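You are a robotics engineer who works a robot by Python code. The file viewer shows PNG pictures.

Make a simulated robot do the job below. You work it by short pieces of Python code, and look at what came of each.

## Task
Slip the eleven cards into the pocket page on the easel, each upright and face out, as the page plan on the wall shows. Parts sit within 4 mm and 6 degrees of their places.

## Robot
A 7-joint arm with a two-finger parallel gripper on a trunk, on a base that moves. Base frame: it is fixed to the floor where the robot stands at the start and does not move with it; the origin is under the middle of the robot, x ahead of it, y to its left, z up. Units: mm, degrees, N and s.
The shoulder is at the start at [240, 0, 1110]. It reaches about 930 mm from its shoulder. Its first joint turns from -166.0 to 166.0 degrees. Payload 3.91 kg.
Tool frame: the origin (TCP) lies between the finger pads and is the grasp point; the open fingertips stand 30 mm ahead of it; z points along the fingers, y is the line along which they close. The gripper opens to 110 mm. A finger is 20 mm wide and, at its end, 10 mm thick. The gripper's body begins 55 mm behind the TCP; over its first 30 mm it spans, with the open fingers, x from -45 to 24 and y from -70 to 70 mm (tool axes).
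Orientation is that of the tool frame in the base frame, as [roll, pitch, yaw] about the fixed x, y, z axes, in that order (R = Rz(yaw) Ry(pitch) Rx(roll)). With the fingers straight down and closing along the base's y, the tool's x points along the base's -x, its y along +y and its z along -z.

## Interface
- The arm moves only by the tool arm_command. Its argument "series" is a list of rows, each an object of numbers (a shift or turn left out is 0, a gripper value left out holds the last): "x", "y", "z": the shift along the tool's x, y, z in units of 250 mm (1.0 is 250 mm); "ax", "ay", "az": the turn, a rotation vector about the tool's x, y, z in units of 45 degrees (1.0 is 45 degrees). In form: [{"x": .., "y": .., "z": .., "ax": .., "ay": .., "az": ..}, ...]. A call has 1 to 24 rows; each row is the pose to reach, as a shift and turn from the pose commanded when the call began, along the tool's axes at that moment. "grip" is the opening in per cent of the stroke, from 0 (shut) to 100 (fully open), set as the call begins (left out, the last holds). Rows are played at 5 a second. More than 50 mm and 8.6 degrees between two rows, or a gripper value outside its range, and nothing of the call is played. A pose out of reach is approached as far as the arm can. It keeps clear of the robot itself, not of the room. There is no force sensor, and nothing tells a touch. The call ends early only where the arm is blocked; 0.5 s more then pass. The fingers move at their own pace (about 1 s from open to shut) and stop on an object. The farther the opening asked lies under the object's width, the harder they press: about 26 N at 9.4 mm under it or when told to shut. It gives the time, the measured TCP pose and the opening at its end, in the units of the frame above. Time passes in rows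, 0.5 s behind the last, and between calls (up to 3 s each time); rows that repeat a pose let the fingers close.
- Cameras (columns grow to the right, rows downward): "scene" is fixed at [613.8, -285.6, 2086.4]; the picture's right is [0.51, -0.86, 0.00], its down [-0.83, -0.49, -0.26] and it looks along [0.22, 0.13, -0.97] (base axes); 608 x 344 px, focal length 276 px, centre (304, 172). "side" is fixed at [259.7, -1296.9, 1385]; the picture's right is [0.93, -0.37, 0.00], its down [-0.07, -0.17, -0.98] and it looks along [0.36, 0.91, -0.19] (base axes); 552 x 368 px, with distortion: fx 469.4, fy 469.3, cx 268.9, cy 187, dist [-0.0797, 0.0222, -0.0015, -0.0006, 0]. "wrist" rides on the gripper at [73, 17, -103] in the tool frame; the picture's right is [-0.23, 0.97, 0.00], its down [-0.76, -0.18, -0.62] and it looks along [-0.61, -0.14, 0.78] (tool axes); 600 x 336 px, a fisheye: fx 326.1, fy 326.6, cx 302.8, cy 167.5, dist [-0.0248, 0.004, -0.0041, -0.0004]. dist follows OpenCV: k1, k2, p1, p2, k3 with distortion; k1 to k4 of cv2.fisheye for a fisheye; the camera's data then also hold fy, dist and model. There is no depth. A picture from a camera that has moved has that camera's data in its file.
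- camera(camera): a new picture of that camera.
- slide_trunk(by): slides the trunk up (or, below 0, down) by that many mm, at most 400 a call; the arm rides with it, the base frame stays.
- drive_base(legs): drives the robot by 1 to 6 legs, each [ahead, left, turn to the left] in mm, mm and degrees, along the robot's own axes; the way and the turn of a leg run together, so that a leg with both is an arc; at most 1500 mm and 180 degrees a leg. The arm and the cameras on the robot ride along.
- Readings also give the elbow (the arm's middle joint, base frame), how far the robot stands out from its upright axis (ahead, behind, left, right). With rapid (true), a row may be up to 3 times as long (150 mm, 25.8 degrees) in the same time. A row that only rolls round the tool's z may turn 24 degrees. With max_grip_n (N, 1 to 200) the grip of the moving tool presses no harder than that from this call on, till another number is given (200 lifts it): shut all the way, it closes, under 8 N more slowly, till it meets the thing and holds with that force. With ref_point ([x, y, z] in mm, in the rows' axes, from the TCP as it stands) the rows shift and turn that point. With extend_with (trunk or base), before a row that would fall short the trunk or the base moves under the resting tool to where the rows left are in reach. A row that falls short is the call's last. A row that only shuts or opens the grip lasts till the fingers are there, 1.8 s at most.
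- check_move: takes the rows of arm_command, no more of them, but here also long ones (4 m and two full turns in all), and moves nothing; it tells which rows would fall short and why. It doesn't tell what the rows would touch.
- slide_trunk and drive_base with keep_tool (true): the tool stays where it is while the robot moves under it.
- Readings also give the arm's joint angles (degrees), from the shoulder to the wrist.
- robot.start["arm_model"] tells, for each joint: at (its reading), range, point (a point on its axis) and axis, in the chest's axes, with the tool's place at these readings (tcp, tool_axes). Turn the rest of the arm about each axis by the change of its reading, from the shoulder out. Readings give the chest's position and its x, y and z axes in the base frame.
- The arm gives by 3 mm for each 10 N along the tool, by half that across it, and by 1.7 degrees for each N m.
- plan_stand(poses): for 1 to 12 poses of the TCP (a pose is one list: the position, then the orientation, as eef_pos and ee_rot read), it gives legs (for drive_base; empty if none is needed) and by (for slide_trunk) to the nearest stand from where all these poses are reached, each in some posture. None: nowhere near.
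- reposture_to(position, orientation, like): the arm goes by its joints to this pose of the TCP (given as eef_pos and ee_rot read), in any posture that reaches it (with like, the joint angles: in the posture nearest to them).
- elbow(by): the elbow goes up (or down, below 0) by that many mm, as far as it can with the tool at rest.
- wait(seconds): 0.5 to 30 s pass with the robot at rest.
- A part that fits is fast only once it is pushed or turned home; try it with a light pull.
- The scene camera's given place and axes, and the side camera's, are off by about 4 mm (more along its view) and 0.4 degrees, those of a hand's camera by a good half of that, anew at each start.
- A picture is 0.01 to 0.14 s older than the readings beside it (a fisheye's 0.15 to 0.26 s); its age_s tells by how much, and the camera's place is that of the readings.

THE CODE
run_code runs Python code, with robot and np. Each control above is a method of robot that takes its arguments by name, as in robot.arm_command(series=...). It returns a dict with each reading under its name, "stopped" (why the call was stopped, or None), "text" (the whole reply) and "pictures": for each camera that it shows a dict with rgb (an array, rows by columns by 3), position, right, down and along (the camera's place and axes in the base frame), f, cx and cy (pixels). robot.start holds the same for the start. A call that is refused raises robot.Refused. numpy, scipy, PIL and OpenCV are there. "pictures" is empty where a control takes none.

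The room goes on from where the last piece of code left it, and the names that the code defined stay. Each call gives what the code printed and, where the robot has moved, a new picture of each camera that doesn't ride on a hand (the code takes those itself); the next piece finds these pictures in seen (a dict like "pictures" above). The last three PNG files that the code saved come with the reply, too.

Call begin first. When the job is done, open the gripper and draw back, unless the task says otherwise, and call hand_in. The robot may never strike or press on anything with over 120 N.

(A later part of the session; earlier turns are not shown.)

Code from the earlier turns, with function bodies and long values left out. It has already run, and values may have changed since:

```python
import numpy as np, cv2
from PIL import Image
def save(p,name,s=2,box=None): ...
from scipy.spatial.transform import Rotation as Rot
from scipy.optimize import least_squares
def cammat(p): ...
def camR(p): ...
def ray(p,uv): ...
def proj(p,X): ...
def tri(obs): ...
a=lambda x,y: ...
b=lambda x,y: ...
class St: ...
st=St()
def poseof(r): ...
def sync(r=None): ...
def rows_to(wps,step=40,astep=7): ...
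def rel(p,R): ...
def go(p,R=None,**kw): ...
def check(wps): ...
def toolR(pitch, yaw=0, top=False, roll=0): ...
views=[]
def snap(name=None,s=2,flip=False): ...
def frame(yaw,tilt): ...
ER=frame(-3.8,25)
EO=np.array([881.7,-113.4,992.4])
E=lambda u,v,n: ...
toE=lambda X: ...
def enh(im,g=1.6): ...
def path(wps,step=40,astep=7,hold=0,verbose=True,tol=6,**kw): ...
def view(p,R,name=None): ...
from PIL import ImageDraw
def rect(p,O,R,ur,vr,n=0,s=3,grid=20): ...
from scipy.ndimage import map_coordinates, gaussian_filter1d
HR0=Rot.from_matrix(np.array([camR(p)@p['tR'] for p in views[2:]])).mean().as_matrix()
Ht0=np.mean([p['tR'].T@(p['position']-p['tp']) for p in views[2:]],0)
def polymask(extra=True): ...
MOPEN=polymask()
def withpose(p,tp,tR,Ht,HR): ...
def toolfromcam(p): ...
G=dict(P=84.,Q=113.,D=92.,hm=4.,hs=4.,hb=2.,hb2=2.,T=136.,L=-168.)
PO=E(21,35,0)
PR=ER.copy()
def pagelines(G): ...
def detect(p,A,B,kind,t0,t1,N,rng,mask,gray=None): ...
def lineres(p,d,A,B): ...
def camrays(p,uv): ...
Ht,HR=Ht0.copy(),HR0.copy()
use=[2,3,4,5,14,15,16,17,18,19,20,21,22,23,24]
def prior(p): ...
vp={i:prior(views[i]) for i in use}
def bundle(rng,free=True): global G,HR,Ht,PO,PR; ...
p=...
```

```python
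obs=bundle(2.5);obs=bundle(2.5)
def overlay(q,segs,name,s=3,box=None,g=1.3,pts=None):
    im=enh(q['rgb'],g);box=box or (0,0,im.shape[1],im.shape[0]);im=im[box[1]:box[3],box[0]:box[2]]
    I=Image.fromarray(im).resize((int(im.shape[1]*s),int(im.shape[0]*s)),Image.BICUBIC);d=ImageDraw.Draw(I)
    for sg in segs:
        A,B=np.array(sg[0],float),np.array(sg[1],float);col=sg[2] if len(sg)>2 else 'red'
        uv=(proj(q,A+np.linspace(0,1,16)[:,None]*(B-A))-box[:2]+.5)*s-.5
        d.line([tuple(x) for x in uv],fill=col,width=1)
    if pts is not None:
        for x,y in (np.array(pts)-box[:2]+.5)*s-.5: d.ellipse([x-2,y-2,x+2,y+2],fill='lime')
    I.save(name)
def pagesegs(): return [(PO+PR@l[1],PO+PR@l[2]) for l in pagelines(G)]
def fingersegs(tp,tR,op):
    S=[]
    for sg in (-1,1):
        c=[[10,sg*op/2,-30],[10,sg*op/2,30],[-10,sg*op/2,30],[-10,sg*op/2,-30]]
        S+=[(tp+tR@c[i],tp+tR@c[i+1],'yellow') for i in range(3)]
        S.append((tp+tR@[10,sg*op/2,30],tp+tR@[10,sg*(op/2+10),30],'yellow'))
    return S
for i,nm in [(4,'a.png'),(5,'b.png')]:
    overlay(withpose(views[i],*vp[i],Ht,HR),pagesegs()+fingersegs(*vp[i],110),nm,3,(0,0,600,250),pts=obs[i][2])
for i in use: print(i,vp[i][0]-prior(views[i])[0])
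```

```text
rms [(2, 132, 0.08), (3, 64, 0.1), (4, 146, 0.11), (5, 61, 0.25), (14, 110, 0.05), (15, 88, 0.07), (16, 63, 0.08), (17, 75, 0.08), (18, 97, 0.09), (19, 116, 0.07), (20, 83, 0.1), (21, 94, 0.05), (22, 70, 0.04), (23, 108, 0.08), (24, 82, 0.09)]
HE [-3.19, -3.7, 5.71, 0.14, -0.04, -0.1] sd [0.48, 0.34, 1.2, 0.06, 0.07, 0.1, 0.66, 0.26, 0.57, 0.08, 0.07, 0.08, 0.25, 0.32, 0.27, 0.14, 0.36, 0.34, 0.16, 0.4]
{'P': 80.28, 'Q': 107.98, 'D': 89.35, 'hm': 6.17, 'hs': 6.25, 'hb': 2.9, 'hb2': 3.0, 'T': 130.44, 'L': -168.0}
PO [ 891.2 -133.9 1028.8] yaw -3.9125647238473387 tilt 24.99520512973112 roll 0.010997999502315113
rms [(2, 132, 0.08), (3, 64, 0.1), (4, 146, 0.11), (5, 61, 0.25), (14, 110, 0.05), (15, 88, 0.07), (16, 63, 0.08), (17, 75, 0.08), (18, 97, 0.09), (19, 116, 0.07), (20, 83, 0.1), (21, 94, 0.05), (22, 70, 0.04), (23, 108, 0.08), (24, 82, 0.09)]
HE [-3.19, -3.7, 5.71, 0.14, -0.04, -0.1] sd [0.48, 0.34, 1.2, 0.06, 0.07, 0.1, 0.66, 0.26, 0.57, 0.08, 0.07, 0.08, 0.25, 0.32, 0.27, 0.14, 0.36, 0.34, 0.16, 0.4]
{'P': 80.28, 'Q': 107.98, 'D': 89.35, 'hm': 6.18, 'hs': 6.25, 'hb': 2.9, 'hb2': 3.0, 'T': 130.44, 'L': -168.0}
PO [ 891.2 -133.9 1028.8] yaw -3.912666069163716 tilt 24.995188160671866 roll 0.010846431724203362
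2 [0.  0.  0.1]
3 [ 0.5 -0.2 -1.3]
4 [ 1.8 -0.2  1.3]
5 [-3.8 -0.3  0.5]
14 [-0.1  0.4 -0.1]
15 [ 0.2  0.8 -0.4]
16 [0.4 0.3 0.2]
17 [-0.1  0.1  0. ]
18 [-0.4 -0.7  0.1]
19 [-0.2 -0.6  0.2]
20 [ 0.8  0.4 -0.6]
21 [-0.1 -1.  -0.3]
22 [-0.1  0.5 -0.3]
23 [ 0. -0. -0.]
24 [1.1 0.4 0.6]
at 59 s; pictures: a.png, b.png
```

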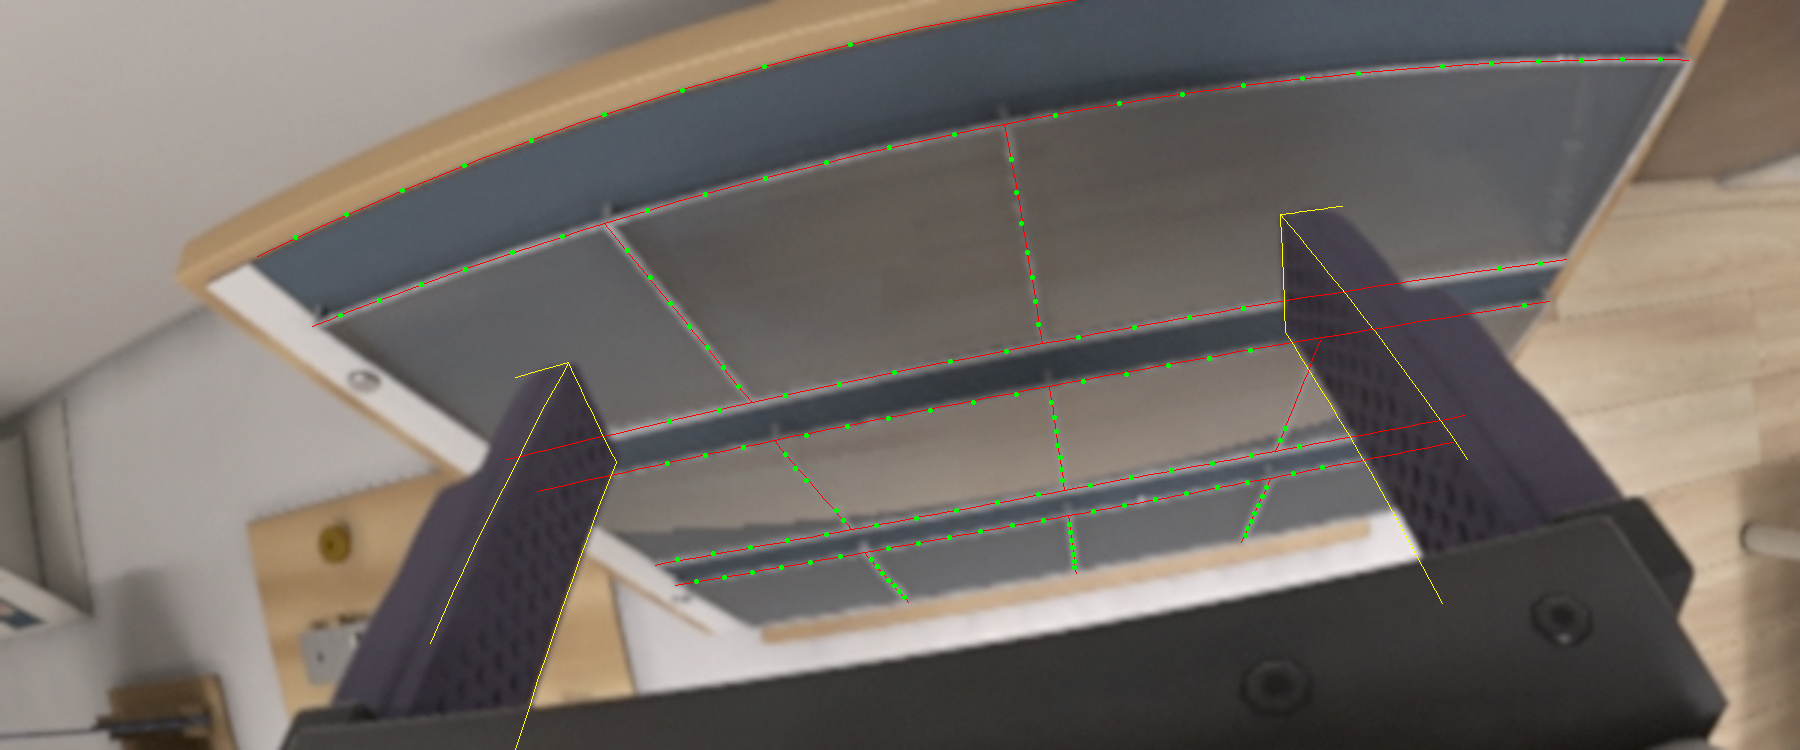

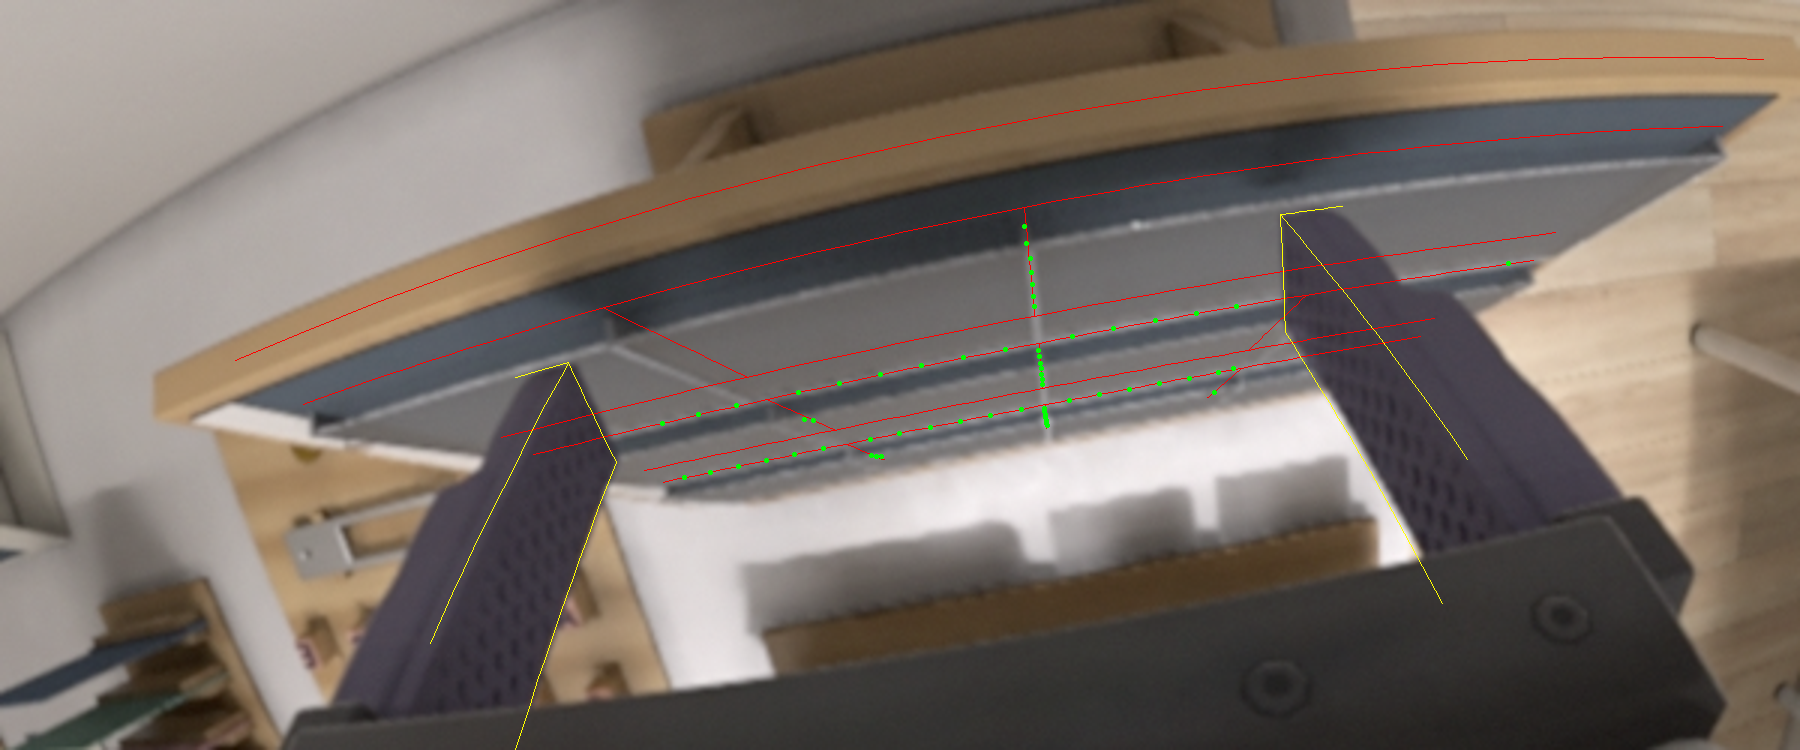

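```python
use.remove(5); obs=bundle(2.5)
vp[5]=prior(views[5]); use.append(5); obs=bundle(3); obs=bundle(2)
for i in use: print(i,vp[i][0]-prior(views[i])[0])
q=withpose(views[5],*vp[5],Ht,HR)
segs=pagesegs()+fingersegs(*vp[5],110)
for k in (-2,-1,0,2): segs.append((PO+PR@[k*G['P']+2,G['Q'],0],PO+PR@[k*G['P']+2,G['Q'],G['hm']],'cyan'))
overlay(q,segs,'a.png',5,(80,40,400,190),pts=obs[5][2])
Image.fromarray(rect(withpose(views[18],*vp[18],Ht,HR),PO,PR,(-30,190),(-30,130),n=4,s=6,grid=10)).save('b.png')
```

```text
rms [(2, 132, 0.08), (3, 64, 0.11), (4, 146, 0.11), (14, 110, 0.05), (15, 88, 0.07), (16, 63, 0.08), (17, 75, 0.08), (18, 97, 0.1), (19, 116, 0.06), (20, 83, 0.09), (21, 94, 0.05), (22, 70, 0.04), (23, 108, 0.07), (24, 82, 0.1)]
HE [-2.14, -3.62, 1.34, 0.12, -0.03, -0.1] sd [0.5, 0.34, 1.33, 0.07, 0.08, 0.12, 0.81, 0.27, 0.71, 0.1, 0.07, 0.1, 0.25, 0.33, 0.27, 0.14, 0.44, 0.43, 0.16, 0.4]
{'P': 80.34, 'Q': 107.92, 'D': 89.31, 'hm': 6.17, 'hs': 5.94, 'hb': 2.56, 'hb2': 2.98, 'T': 130.35, 'L': -168.0}
PO [ 887.6 -133.7 1032. ] yaw -3.918096907458439 tilt 24.967114424695584 roll 0.011347586803912957
rms [(2, 131, 0.09), (3, 65, 0.1), (4, 146, 0.15), (14, 110, 0.05), (15, 87, 0.07), (16, 63, 0.09), (17, 75, 0.08), (18, 97, 0.1), (19, 116, 0.07), (20, 83, 0.11), (21, 93, 0.06), (22, 70, 0.05), (23, 106, 0.07), (24, 83, 0.12), (5, 130, 0.12)]
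HE [-2.1, -3.48, 1.76, 0.13, -0.01, -0.1] sd [0.48, 0.33, 1.19, 0.06, 0.07, 0.09, 0.6, 0.26, 0.55, 0.08, 0.06, 0.08, 0.24, 0.32, 0.27, 0.09, 0.26, 0.27, 0.11, 0.39]
{'P': 80.25, 'Q': 108.08, 'D': 89.49, 'hm': 6.23, 'hs': 6.49, 'hb': 3.16, 'hb2': 2.89, 'T': 130.53, 'L': -168.0}
PO [ 888.2 -133.7 1031.6] yaw -3.8926840875068867 tilt 24.938496516906447 roll -0.00883853209195606
rms [(2, 132, 0.08), (3, 65, 0.1), (4, 147, 0.15), (14, 111, 0.05), (15, 89, 0.07), (16, 63, 0.09), (17, 75, 0.08), (18, 97, 0.1), (19, 116, 0.07), (20, 83, 0.1), (21, 95, 0.06), (22, 70, 0.05), (23, 109, 0.07), (24, 82, 0.11), (5, 131, 0.11)]
HE [-2.1, -3.48, 1.68, 0.13, -0.01, -0.09] sd [0.48, 0.33, 1.19, 0.06, 0.07, 0.09, 0.6, 0.26, 0.55, 0.08, 0.06, 0.08, 0.24, 0.32, 0.27, 0.09, 0.27, 0.27, 0.11, 0.39]
{'P': 80.23, 'Q': 108.09, 'D': 89.51, 'hm': 6.22, 'hs': 6.57, 'hb': 3.24, 'hb2': 2.89, 'T': 130.55, 'L': -168.0}
PO [ 888.1 -133.7 1031.6] yaw -3.890151984067402 tilt 24.93936212041197 roll -0.0038511927677270107
2 [-0.1  0.1  0.3]
3 [ 0.4 -0.1 -1. ]
4 [-0.1  0.1  0.5]
14 [0.  0.4 0.4]
15 [-0.1 -0.2 -0.3]
16 [0.1 0.4 0.2]
17 [-0.4  0.3 -0.1]
18 [-0.5 -0.   0.2]
19 [-0.5 -0.4  0.3]
20 [0.9 0.2 0. ]
21 [-0.2 -0.4  0.1]
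22 [0.1 0.3 0.1]
23 [-0.2 -0.3  0.1]
24 [0.4 0.5 0.3]
5 [ 0.2 -1.1 -1.2]
at 59 s; pictures: a.png, b.png
```

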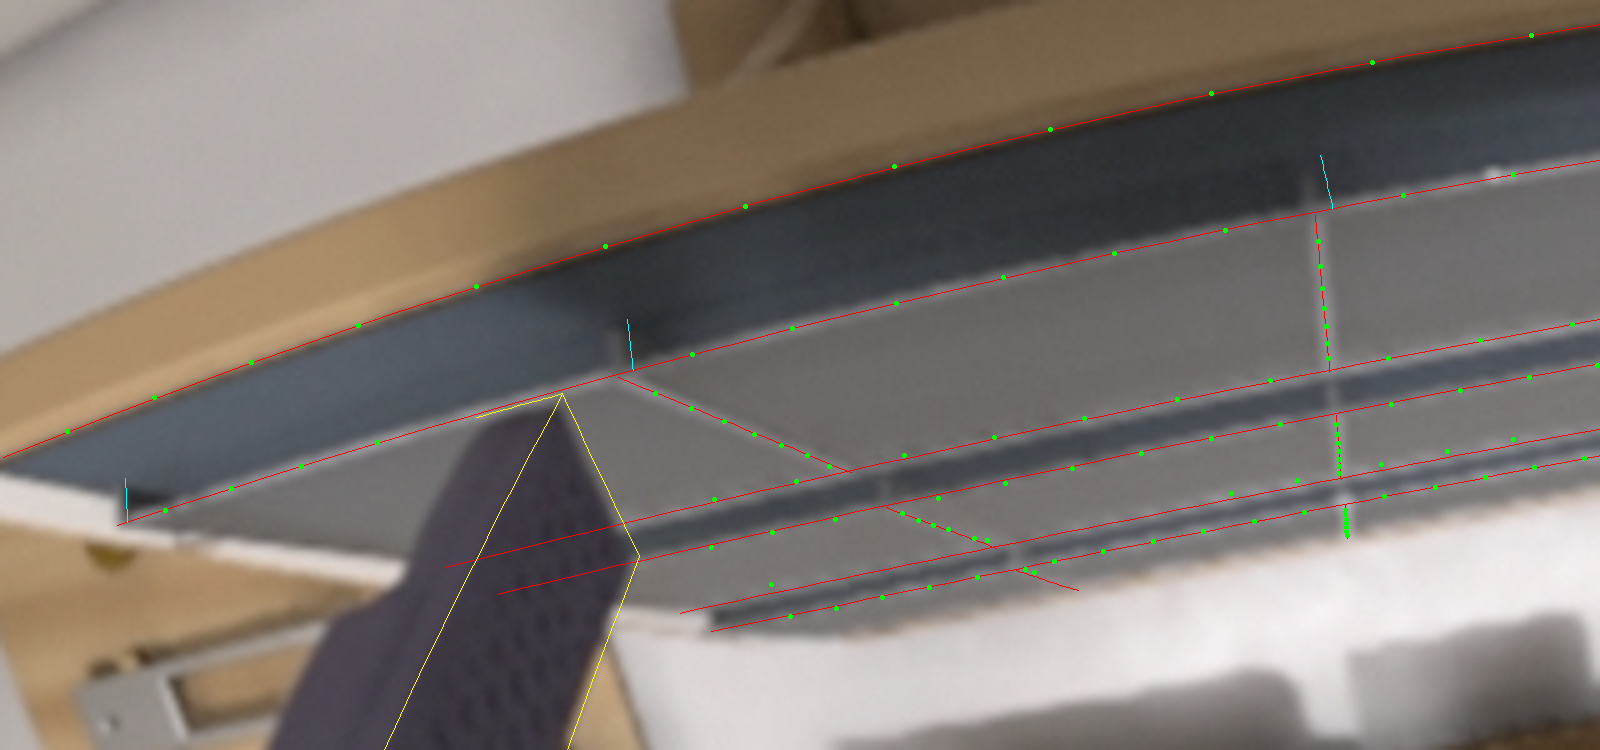

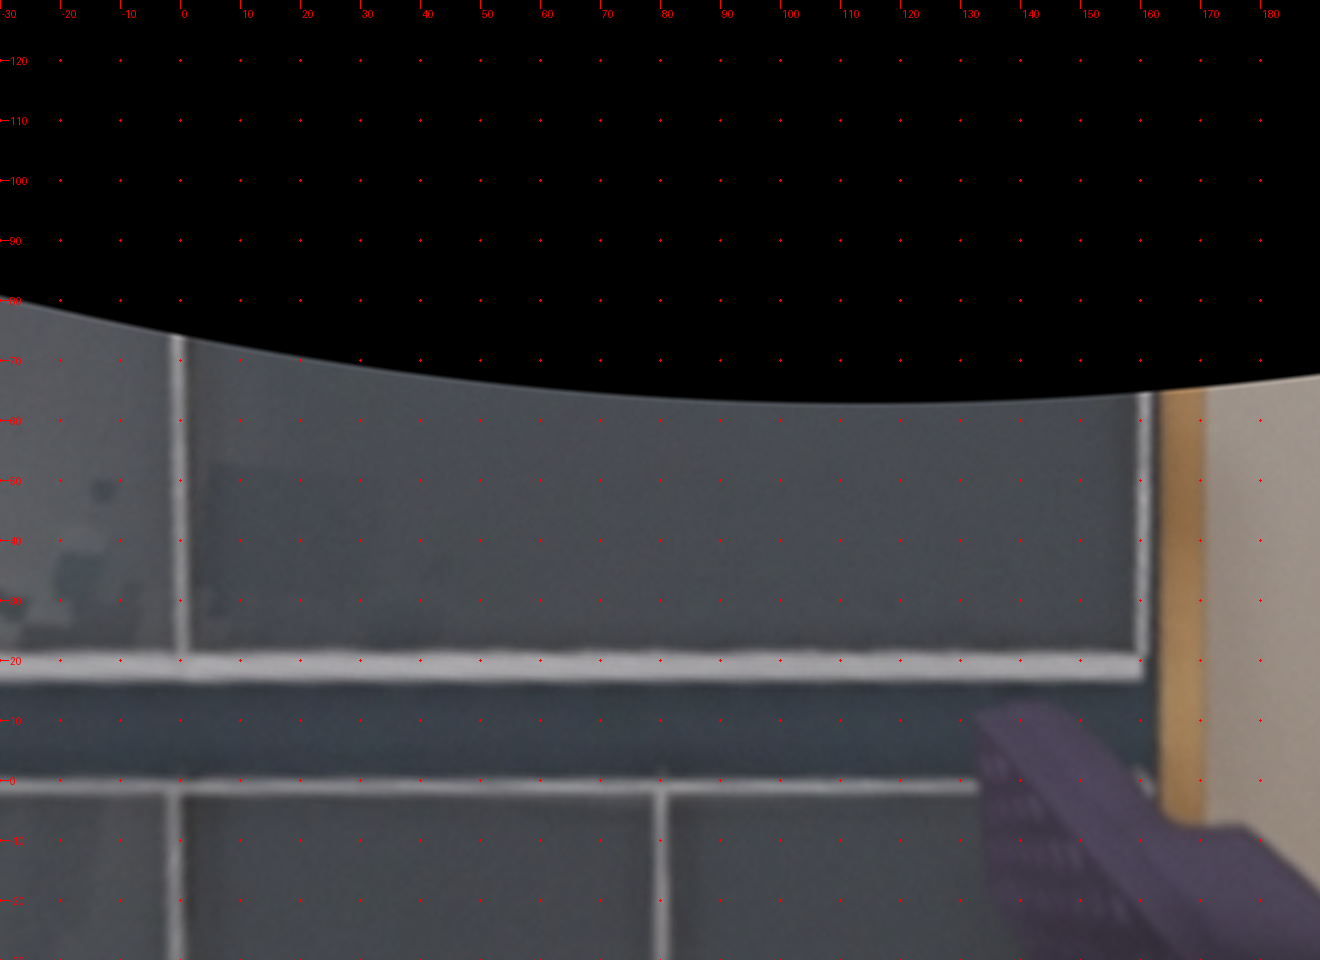

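```python
def grip(mm,n=5,**kw):
    r=robot.arm_command(series=[dict(x=0,y=0,z=0)]*n,grip=float(np.clip(mm/110*100,0,100)),**kw); st.last=r
    print('opening',r['opening'],r['stopped']); return r
path([([820,-60,1240],toolR(25,-4,True)),([860,60,1300],toolR(5,10,True))],hold=2)
fv=[]
for o in (110,76,40,10,0):
    grip(o); fv.append(snap())
ims=[p['rgb'][50:200,150:500] for p in fv]
save(np.vstack(ims[:2]),'a.png',4); save(np.vstack(ims[2:5]),'b.png',3.5)
grip(110)
```

```text
at [ 859.2   59.3 1300.3] err [-0.8 -0.7  0.3] rot err [0.05, 0.01, -0.0] open 110.4 J [-44.3, 92.5, 68.6, 87.0, 158.1, 58.6, -61.0] t 60.6
opening 110.4 None
view 25
opening 75.9 None
view 26
opening 40.4 None
view 27
opening 10.0 None
view 28
opening 0.0 None
view 29
opening 110.0 None
at 71 s; pictures: scene, side, a.png, b.png
```

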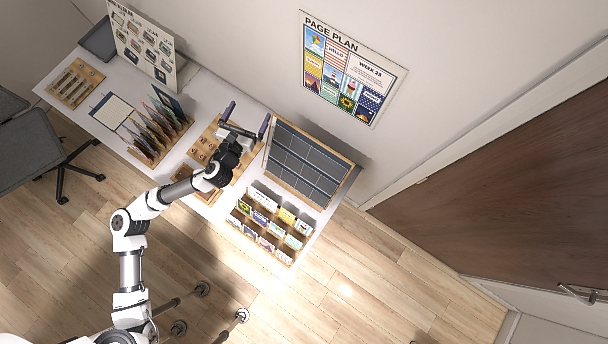

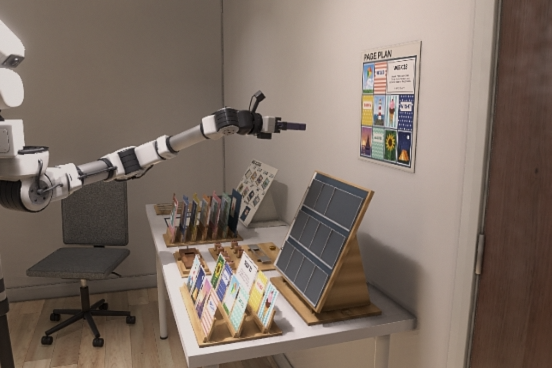

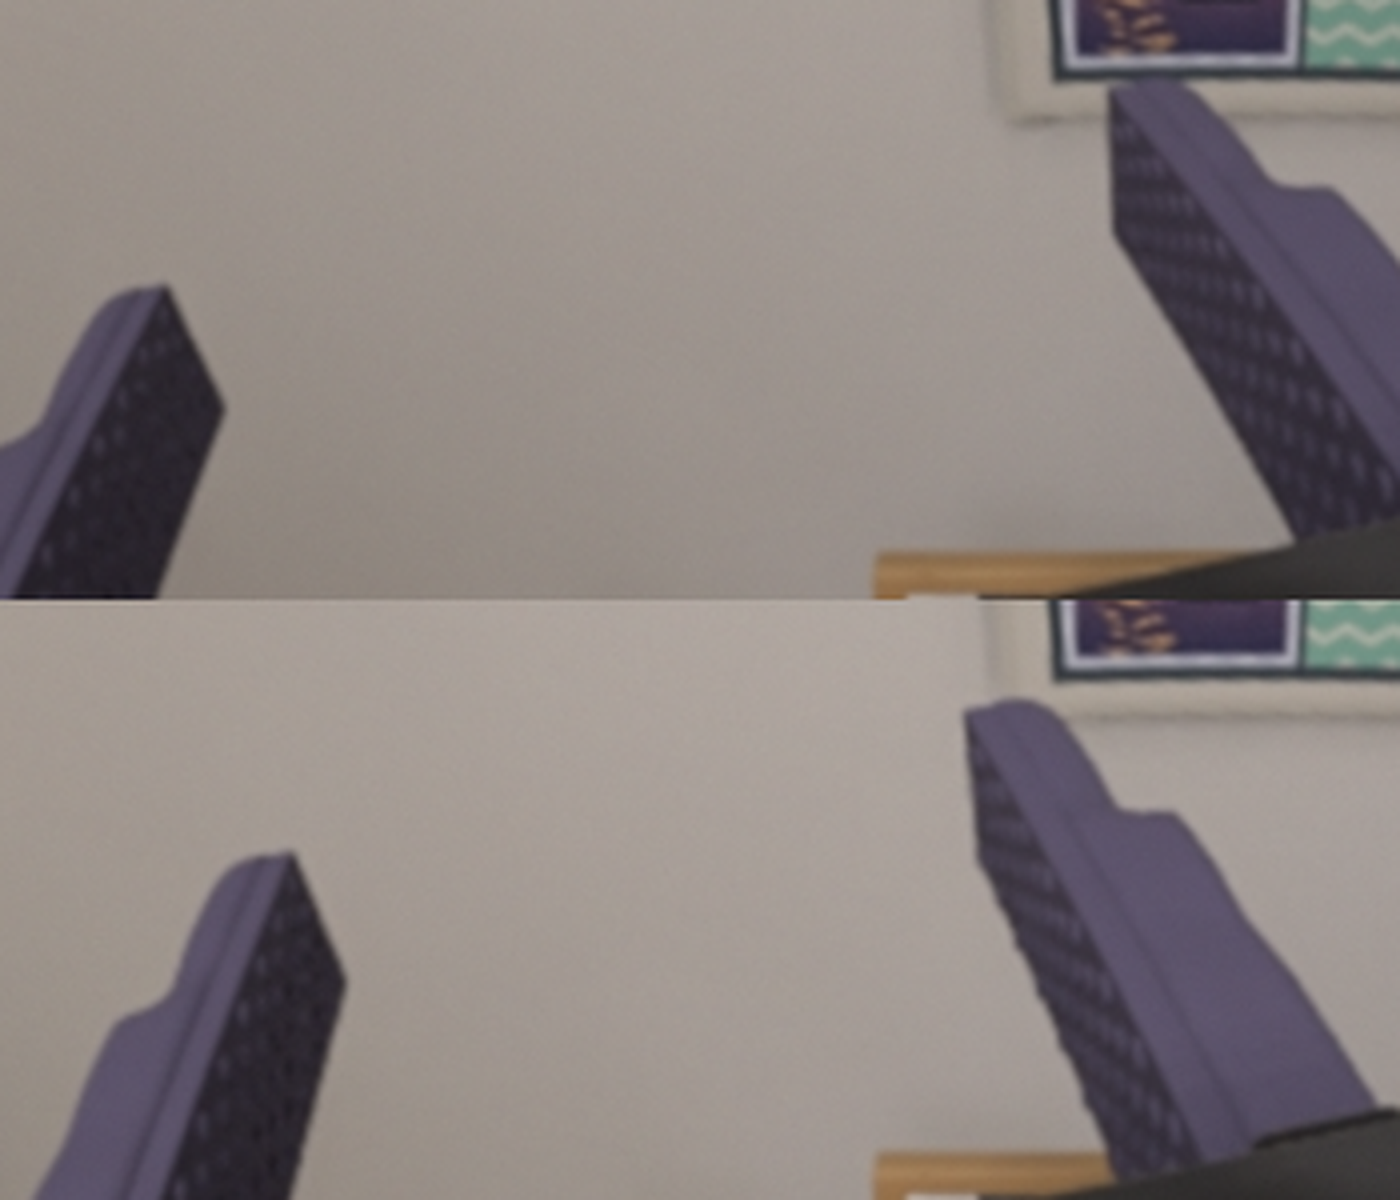

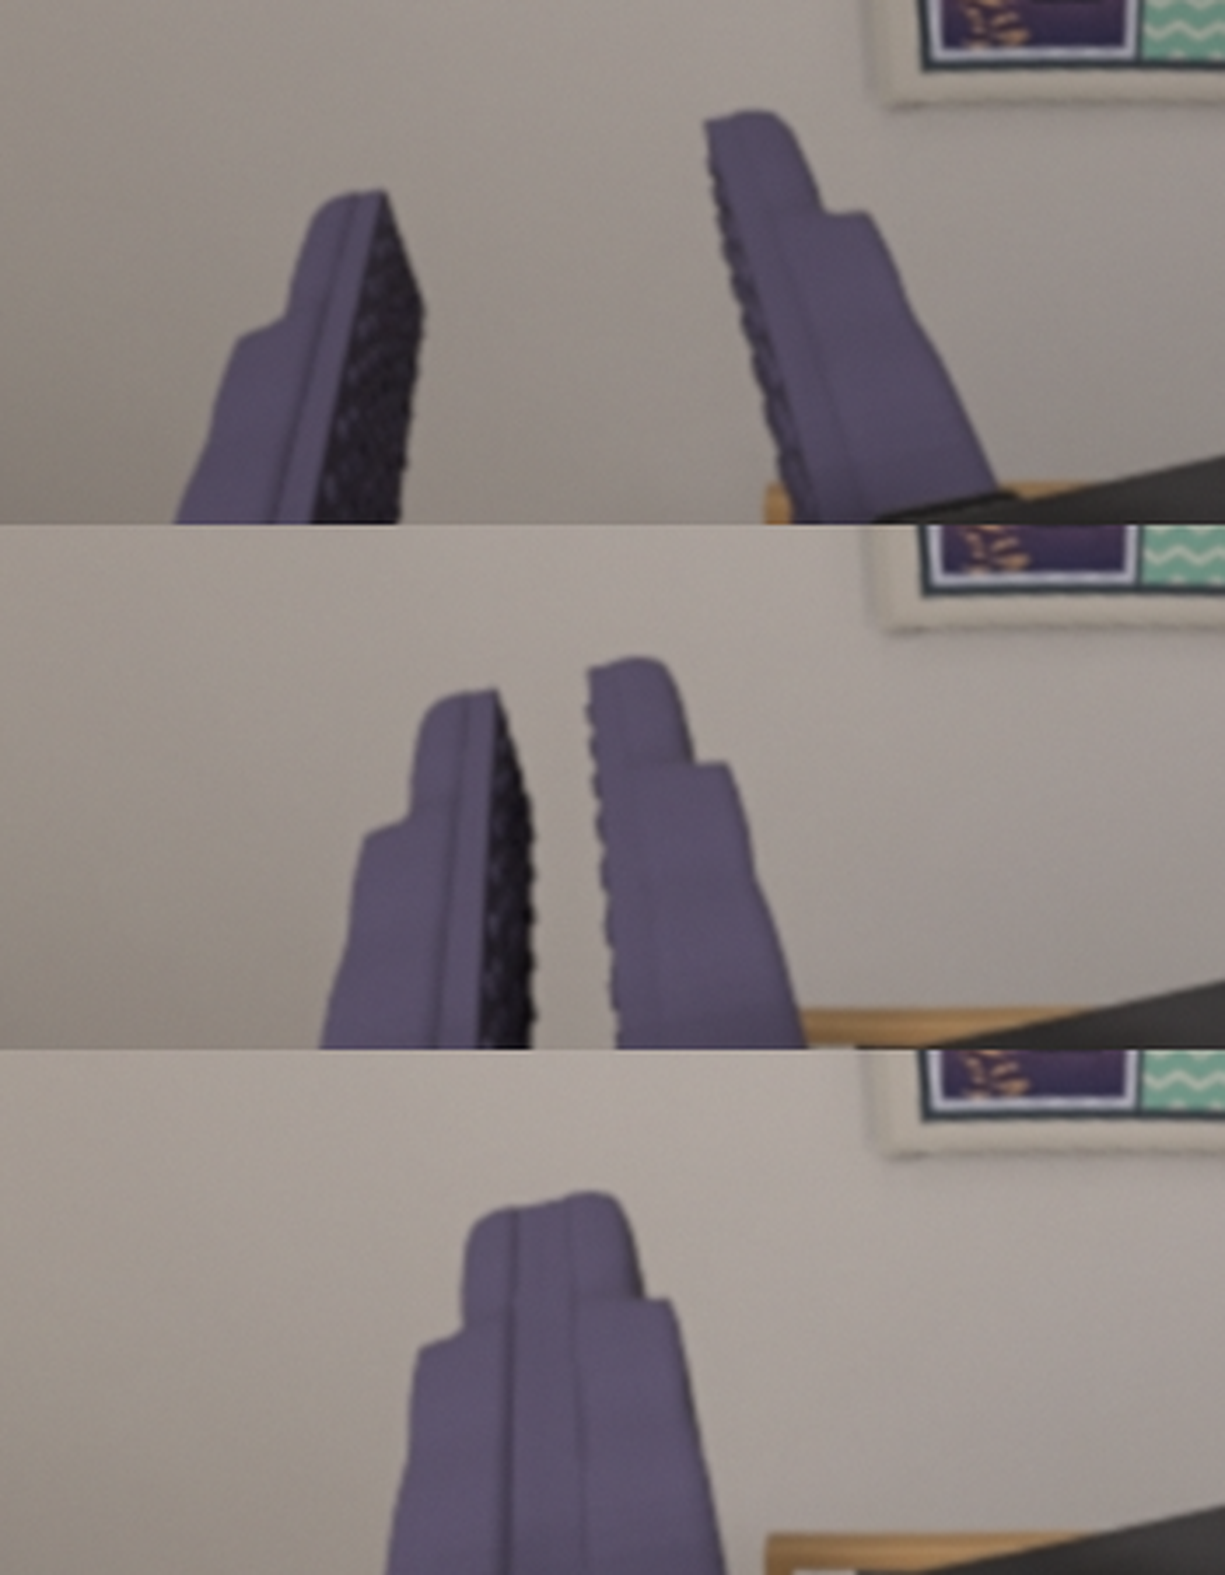

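```python
A_=lambda x,y,k:(150+(x+.5)/4-.5,50+(y-600*k+.5)/4-.5);B_=lambda x,y,k:(150+(x+.5)/3.5-.5,50+(y-525*k+.5)/3.5-.5)
q0=withpose(views[25],np.zeros(3),np.eye(3),Ht,HR)
def sh(dy): q=dict(q0);q['position']=q0['position']-[0,dy,0];return q
Lt=[(sh(-55.1),A_(167,283,0)),(sh(-38),A_(293,849,1)),(sh(-20.1),B_(386,188,0)),(sh(-5),B_(498,687,1))]
Rt=[(sh(55.1),A_(1107,88,0)),(sh(38),A_(963,709,1)),(sh(20.1),B_(703,120,0)),(sh(5),B_(586,667,1))]
Lb=[(sh(-55.1),A_(226,408,0)),(sh(-38),A_(347,982,1)),(sh(-20.1),B_(426,308,0))]
Rb=[(sh(55.1),A_(1113,234,0)),(sh(38),A_(977,857,1))]
for o in (Lt,Rt,Lt+Rt,Lb,Rb,Lb+Rb): print(*tri(o))
def V(i): return withpose(views[i],*vp.get(i,prior(views[i])),Ht,HR)
h=lambda x,y:((x+.5)/2-.5,(y+.5)/2-.5)
pts={'sun TL':[(8,h(350,171)),(9,h(262,191)),(10,h(116,218))],'sun TR':[(8,h(469,133)),(9,h(402,143)),(10,h(216,179))],
'kite TL':[(8,h(653,89)),(9,h(649,79)),(10,h(426,120))],'kite TR':[(8,h(796,66)),(9,h(837,48)),(10,h(633,80))],
'waves TL':[(8,h(818,60)),(9,h(868,43)),(10,h(670,74))],'waves TR':[(8,h(946,50)),(9,h(1025,32)),(10,h(886,54))],
'sail TL':[(8,h(682,229)),(9,h(688,261)),(10,h(426,321))],'sail TR':[(8,h(823,204)),(10,h(657,292))],
'tent TL':[(8,h(519,262)),(9,h(446,311)),(10,h(227,349))],'tent TR':[(8,h(660,233)),(9,h(652,269))],'week TL':[(8,h(333,49)),(9,h(276,59)),(10,h(146,86))]}
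for k,o in pts.items(): print(k,*tri([(V(i),uv) for i,uv in o]))
save(views[12],'a.png');save(views[13],'b.png');save(views[11],'c.png')
```

```text
[ 9.6 -0.3 29. ] [0.1, 0.4, 0.4, 0.1]
[ 9.6  1.  29.2] [0.3, 0.2, 0.2, 0.2]
[10.6  0.6 27. ] [0.5, 0.4, 0.5, 1.4, 0.6, 0.3, 0.5, 1.5]
[-9.6 -0.3 29. ] [0.2, 0.3, 0.1]
[-9.5  1.  29. ] [0.0, 0.0]
[-8.4  0.4 27.2] [0.5, 0.4, 0.5, 0.2, 0.4]
sun TL [635.2  53.7 912. ] [0.4, 0.9, 0.5]
sun TR [631.3 -20.1 911. ] [1.0, 1.6, 0.4]
kite TL [ 625.8 -122.   908. ] [0.5, 0.6, 0.6]
kite TR [ 620.  -198.7  908.9] [0.5, 1.1, 1.0]
waves TL [ 620.4 -212.1  907.9] [0.4, 0.7, 0.7]
waves TR [ 613.3 -288.1  911.2] [0.6, 0.5, 1.1]
sail TL [ 550.2 -116.8  908.8] [0.5, 0.7, 0.5]
sail TR [ 544.6 -193.7  908.2] [0.1, 0.3]
tent TL [556.1 -27.2 910. ] [0.2, 0.6, 0.3]
tent TR [ 550.9 -104.4  910.1] [0.3, 0.5]
week TL [709.9  46.  910.2] [0.7, 1.5, 0.9]
at 71 s; pictures: a.png, b.png, c.png
```

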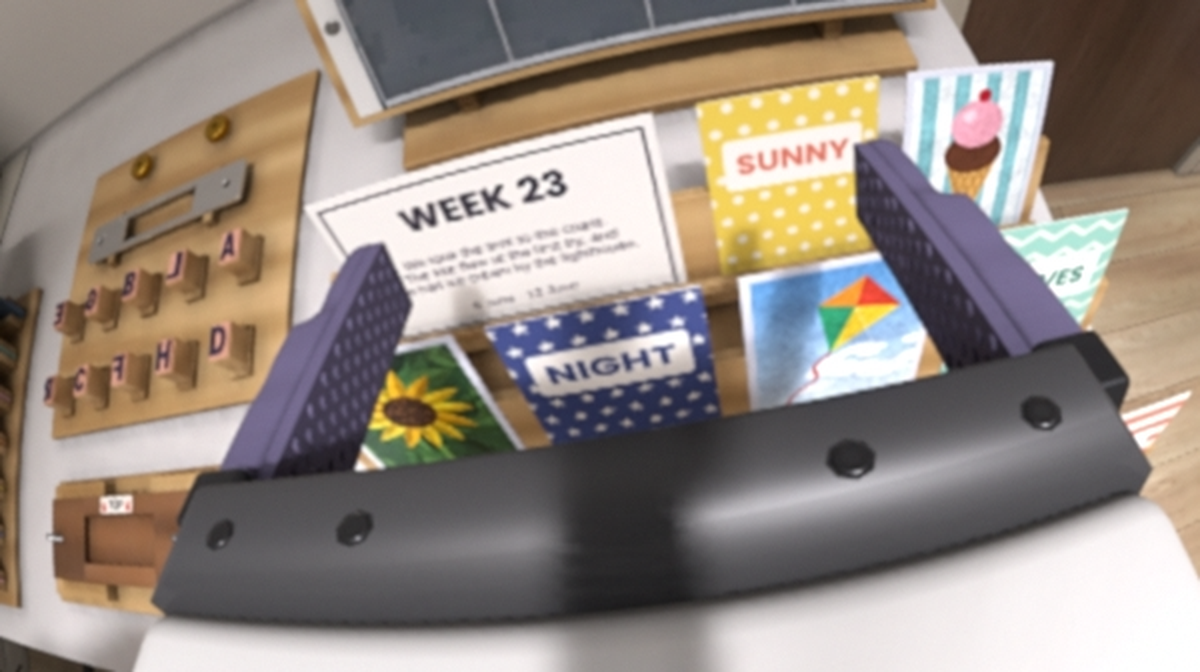

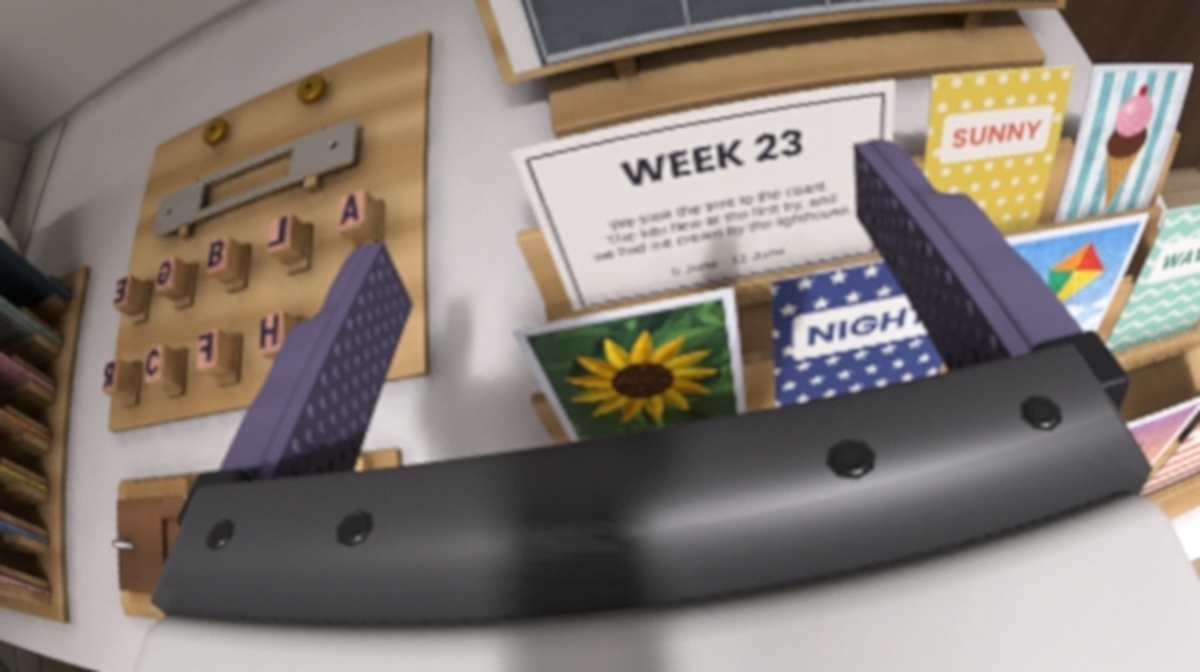

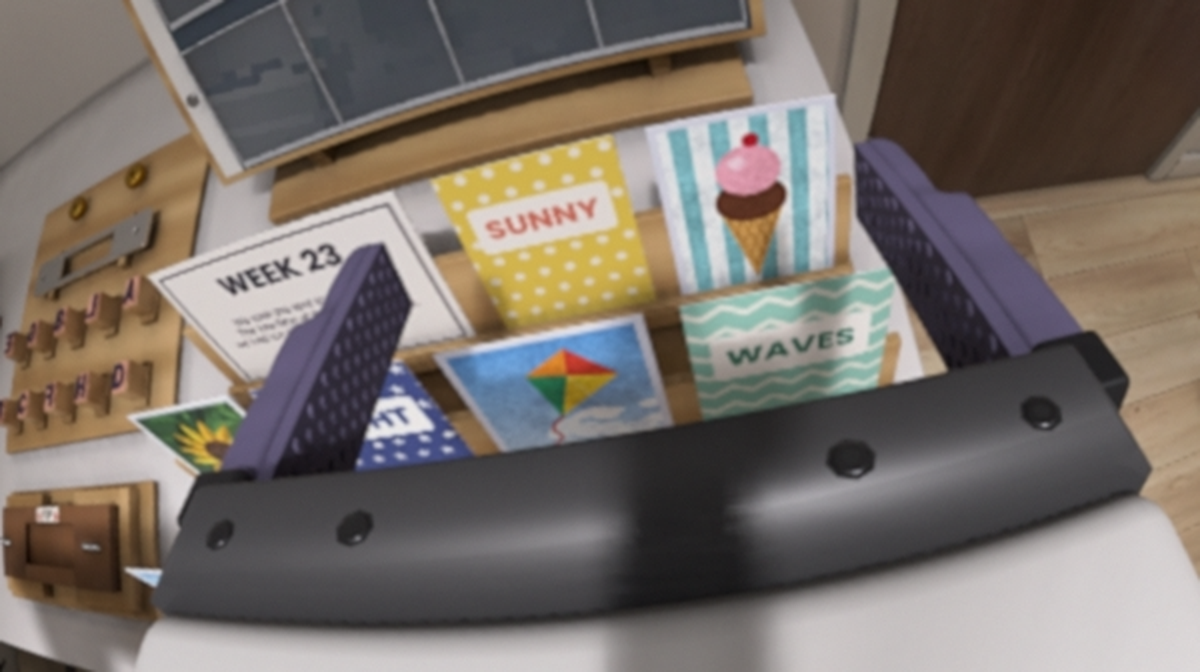

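```python
Ht=Ht+np.array([0,-0.3,0.4])
RR=frame(-3.9,25);fw=np.array([np.cos(np.radians(-3.9)),np.sin(np.radians(-3.9)),0])
RO=np.array([550.3,-120,909.5])
def rowO(k): return RO+fw*75.5*k
ims=[rect(V(i),rowO(k),RR,(-200,200),(-110,15),s=3.5,grid=10) for i,k in [(9,0),(10,0),(8,0)]]
Image.fromarray(np.vstack(ims)).save('a.png')
ims=[rect(V(i),rowO(k),RR,(-200,200),(-110,15),s=3.5,grid=10) for i,k in [(9,1),(10,1),(8,1)]]
Image.fromarray(np.vstack(ims)).save('b.png')
ims=[rect(V(i),rowO(k),RR,(-200,200),(-110,15),s=3.5,grid=10) for i,k in [(11,2),(12,2),(13,2)]]
Image.fromarray(np.vstack(ims)).save('c.png')
```

```text
at 71 s; pictures: a.png, b.png, c.png
```

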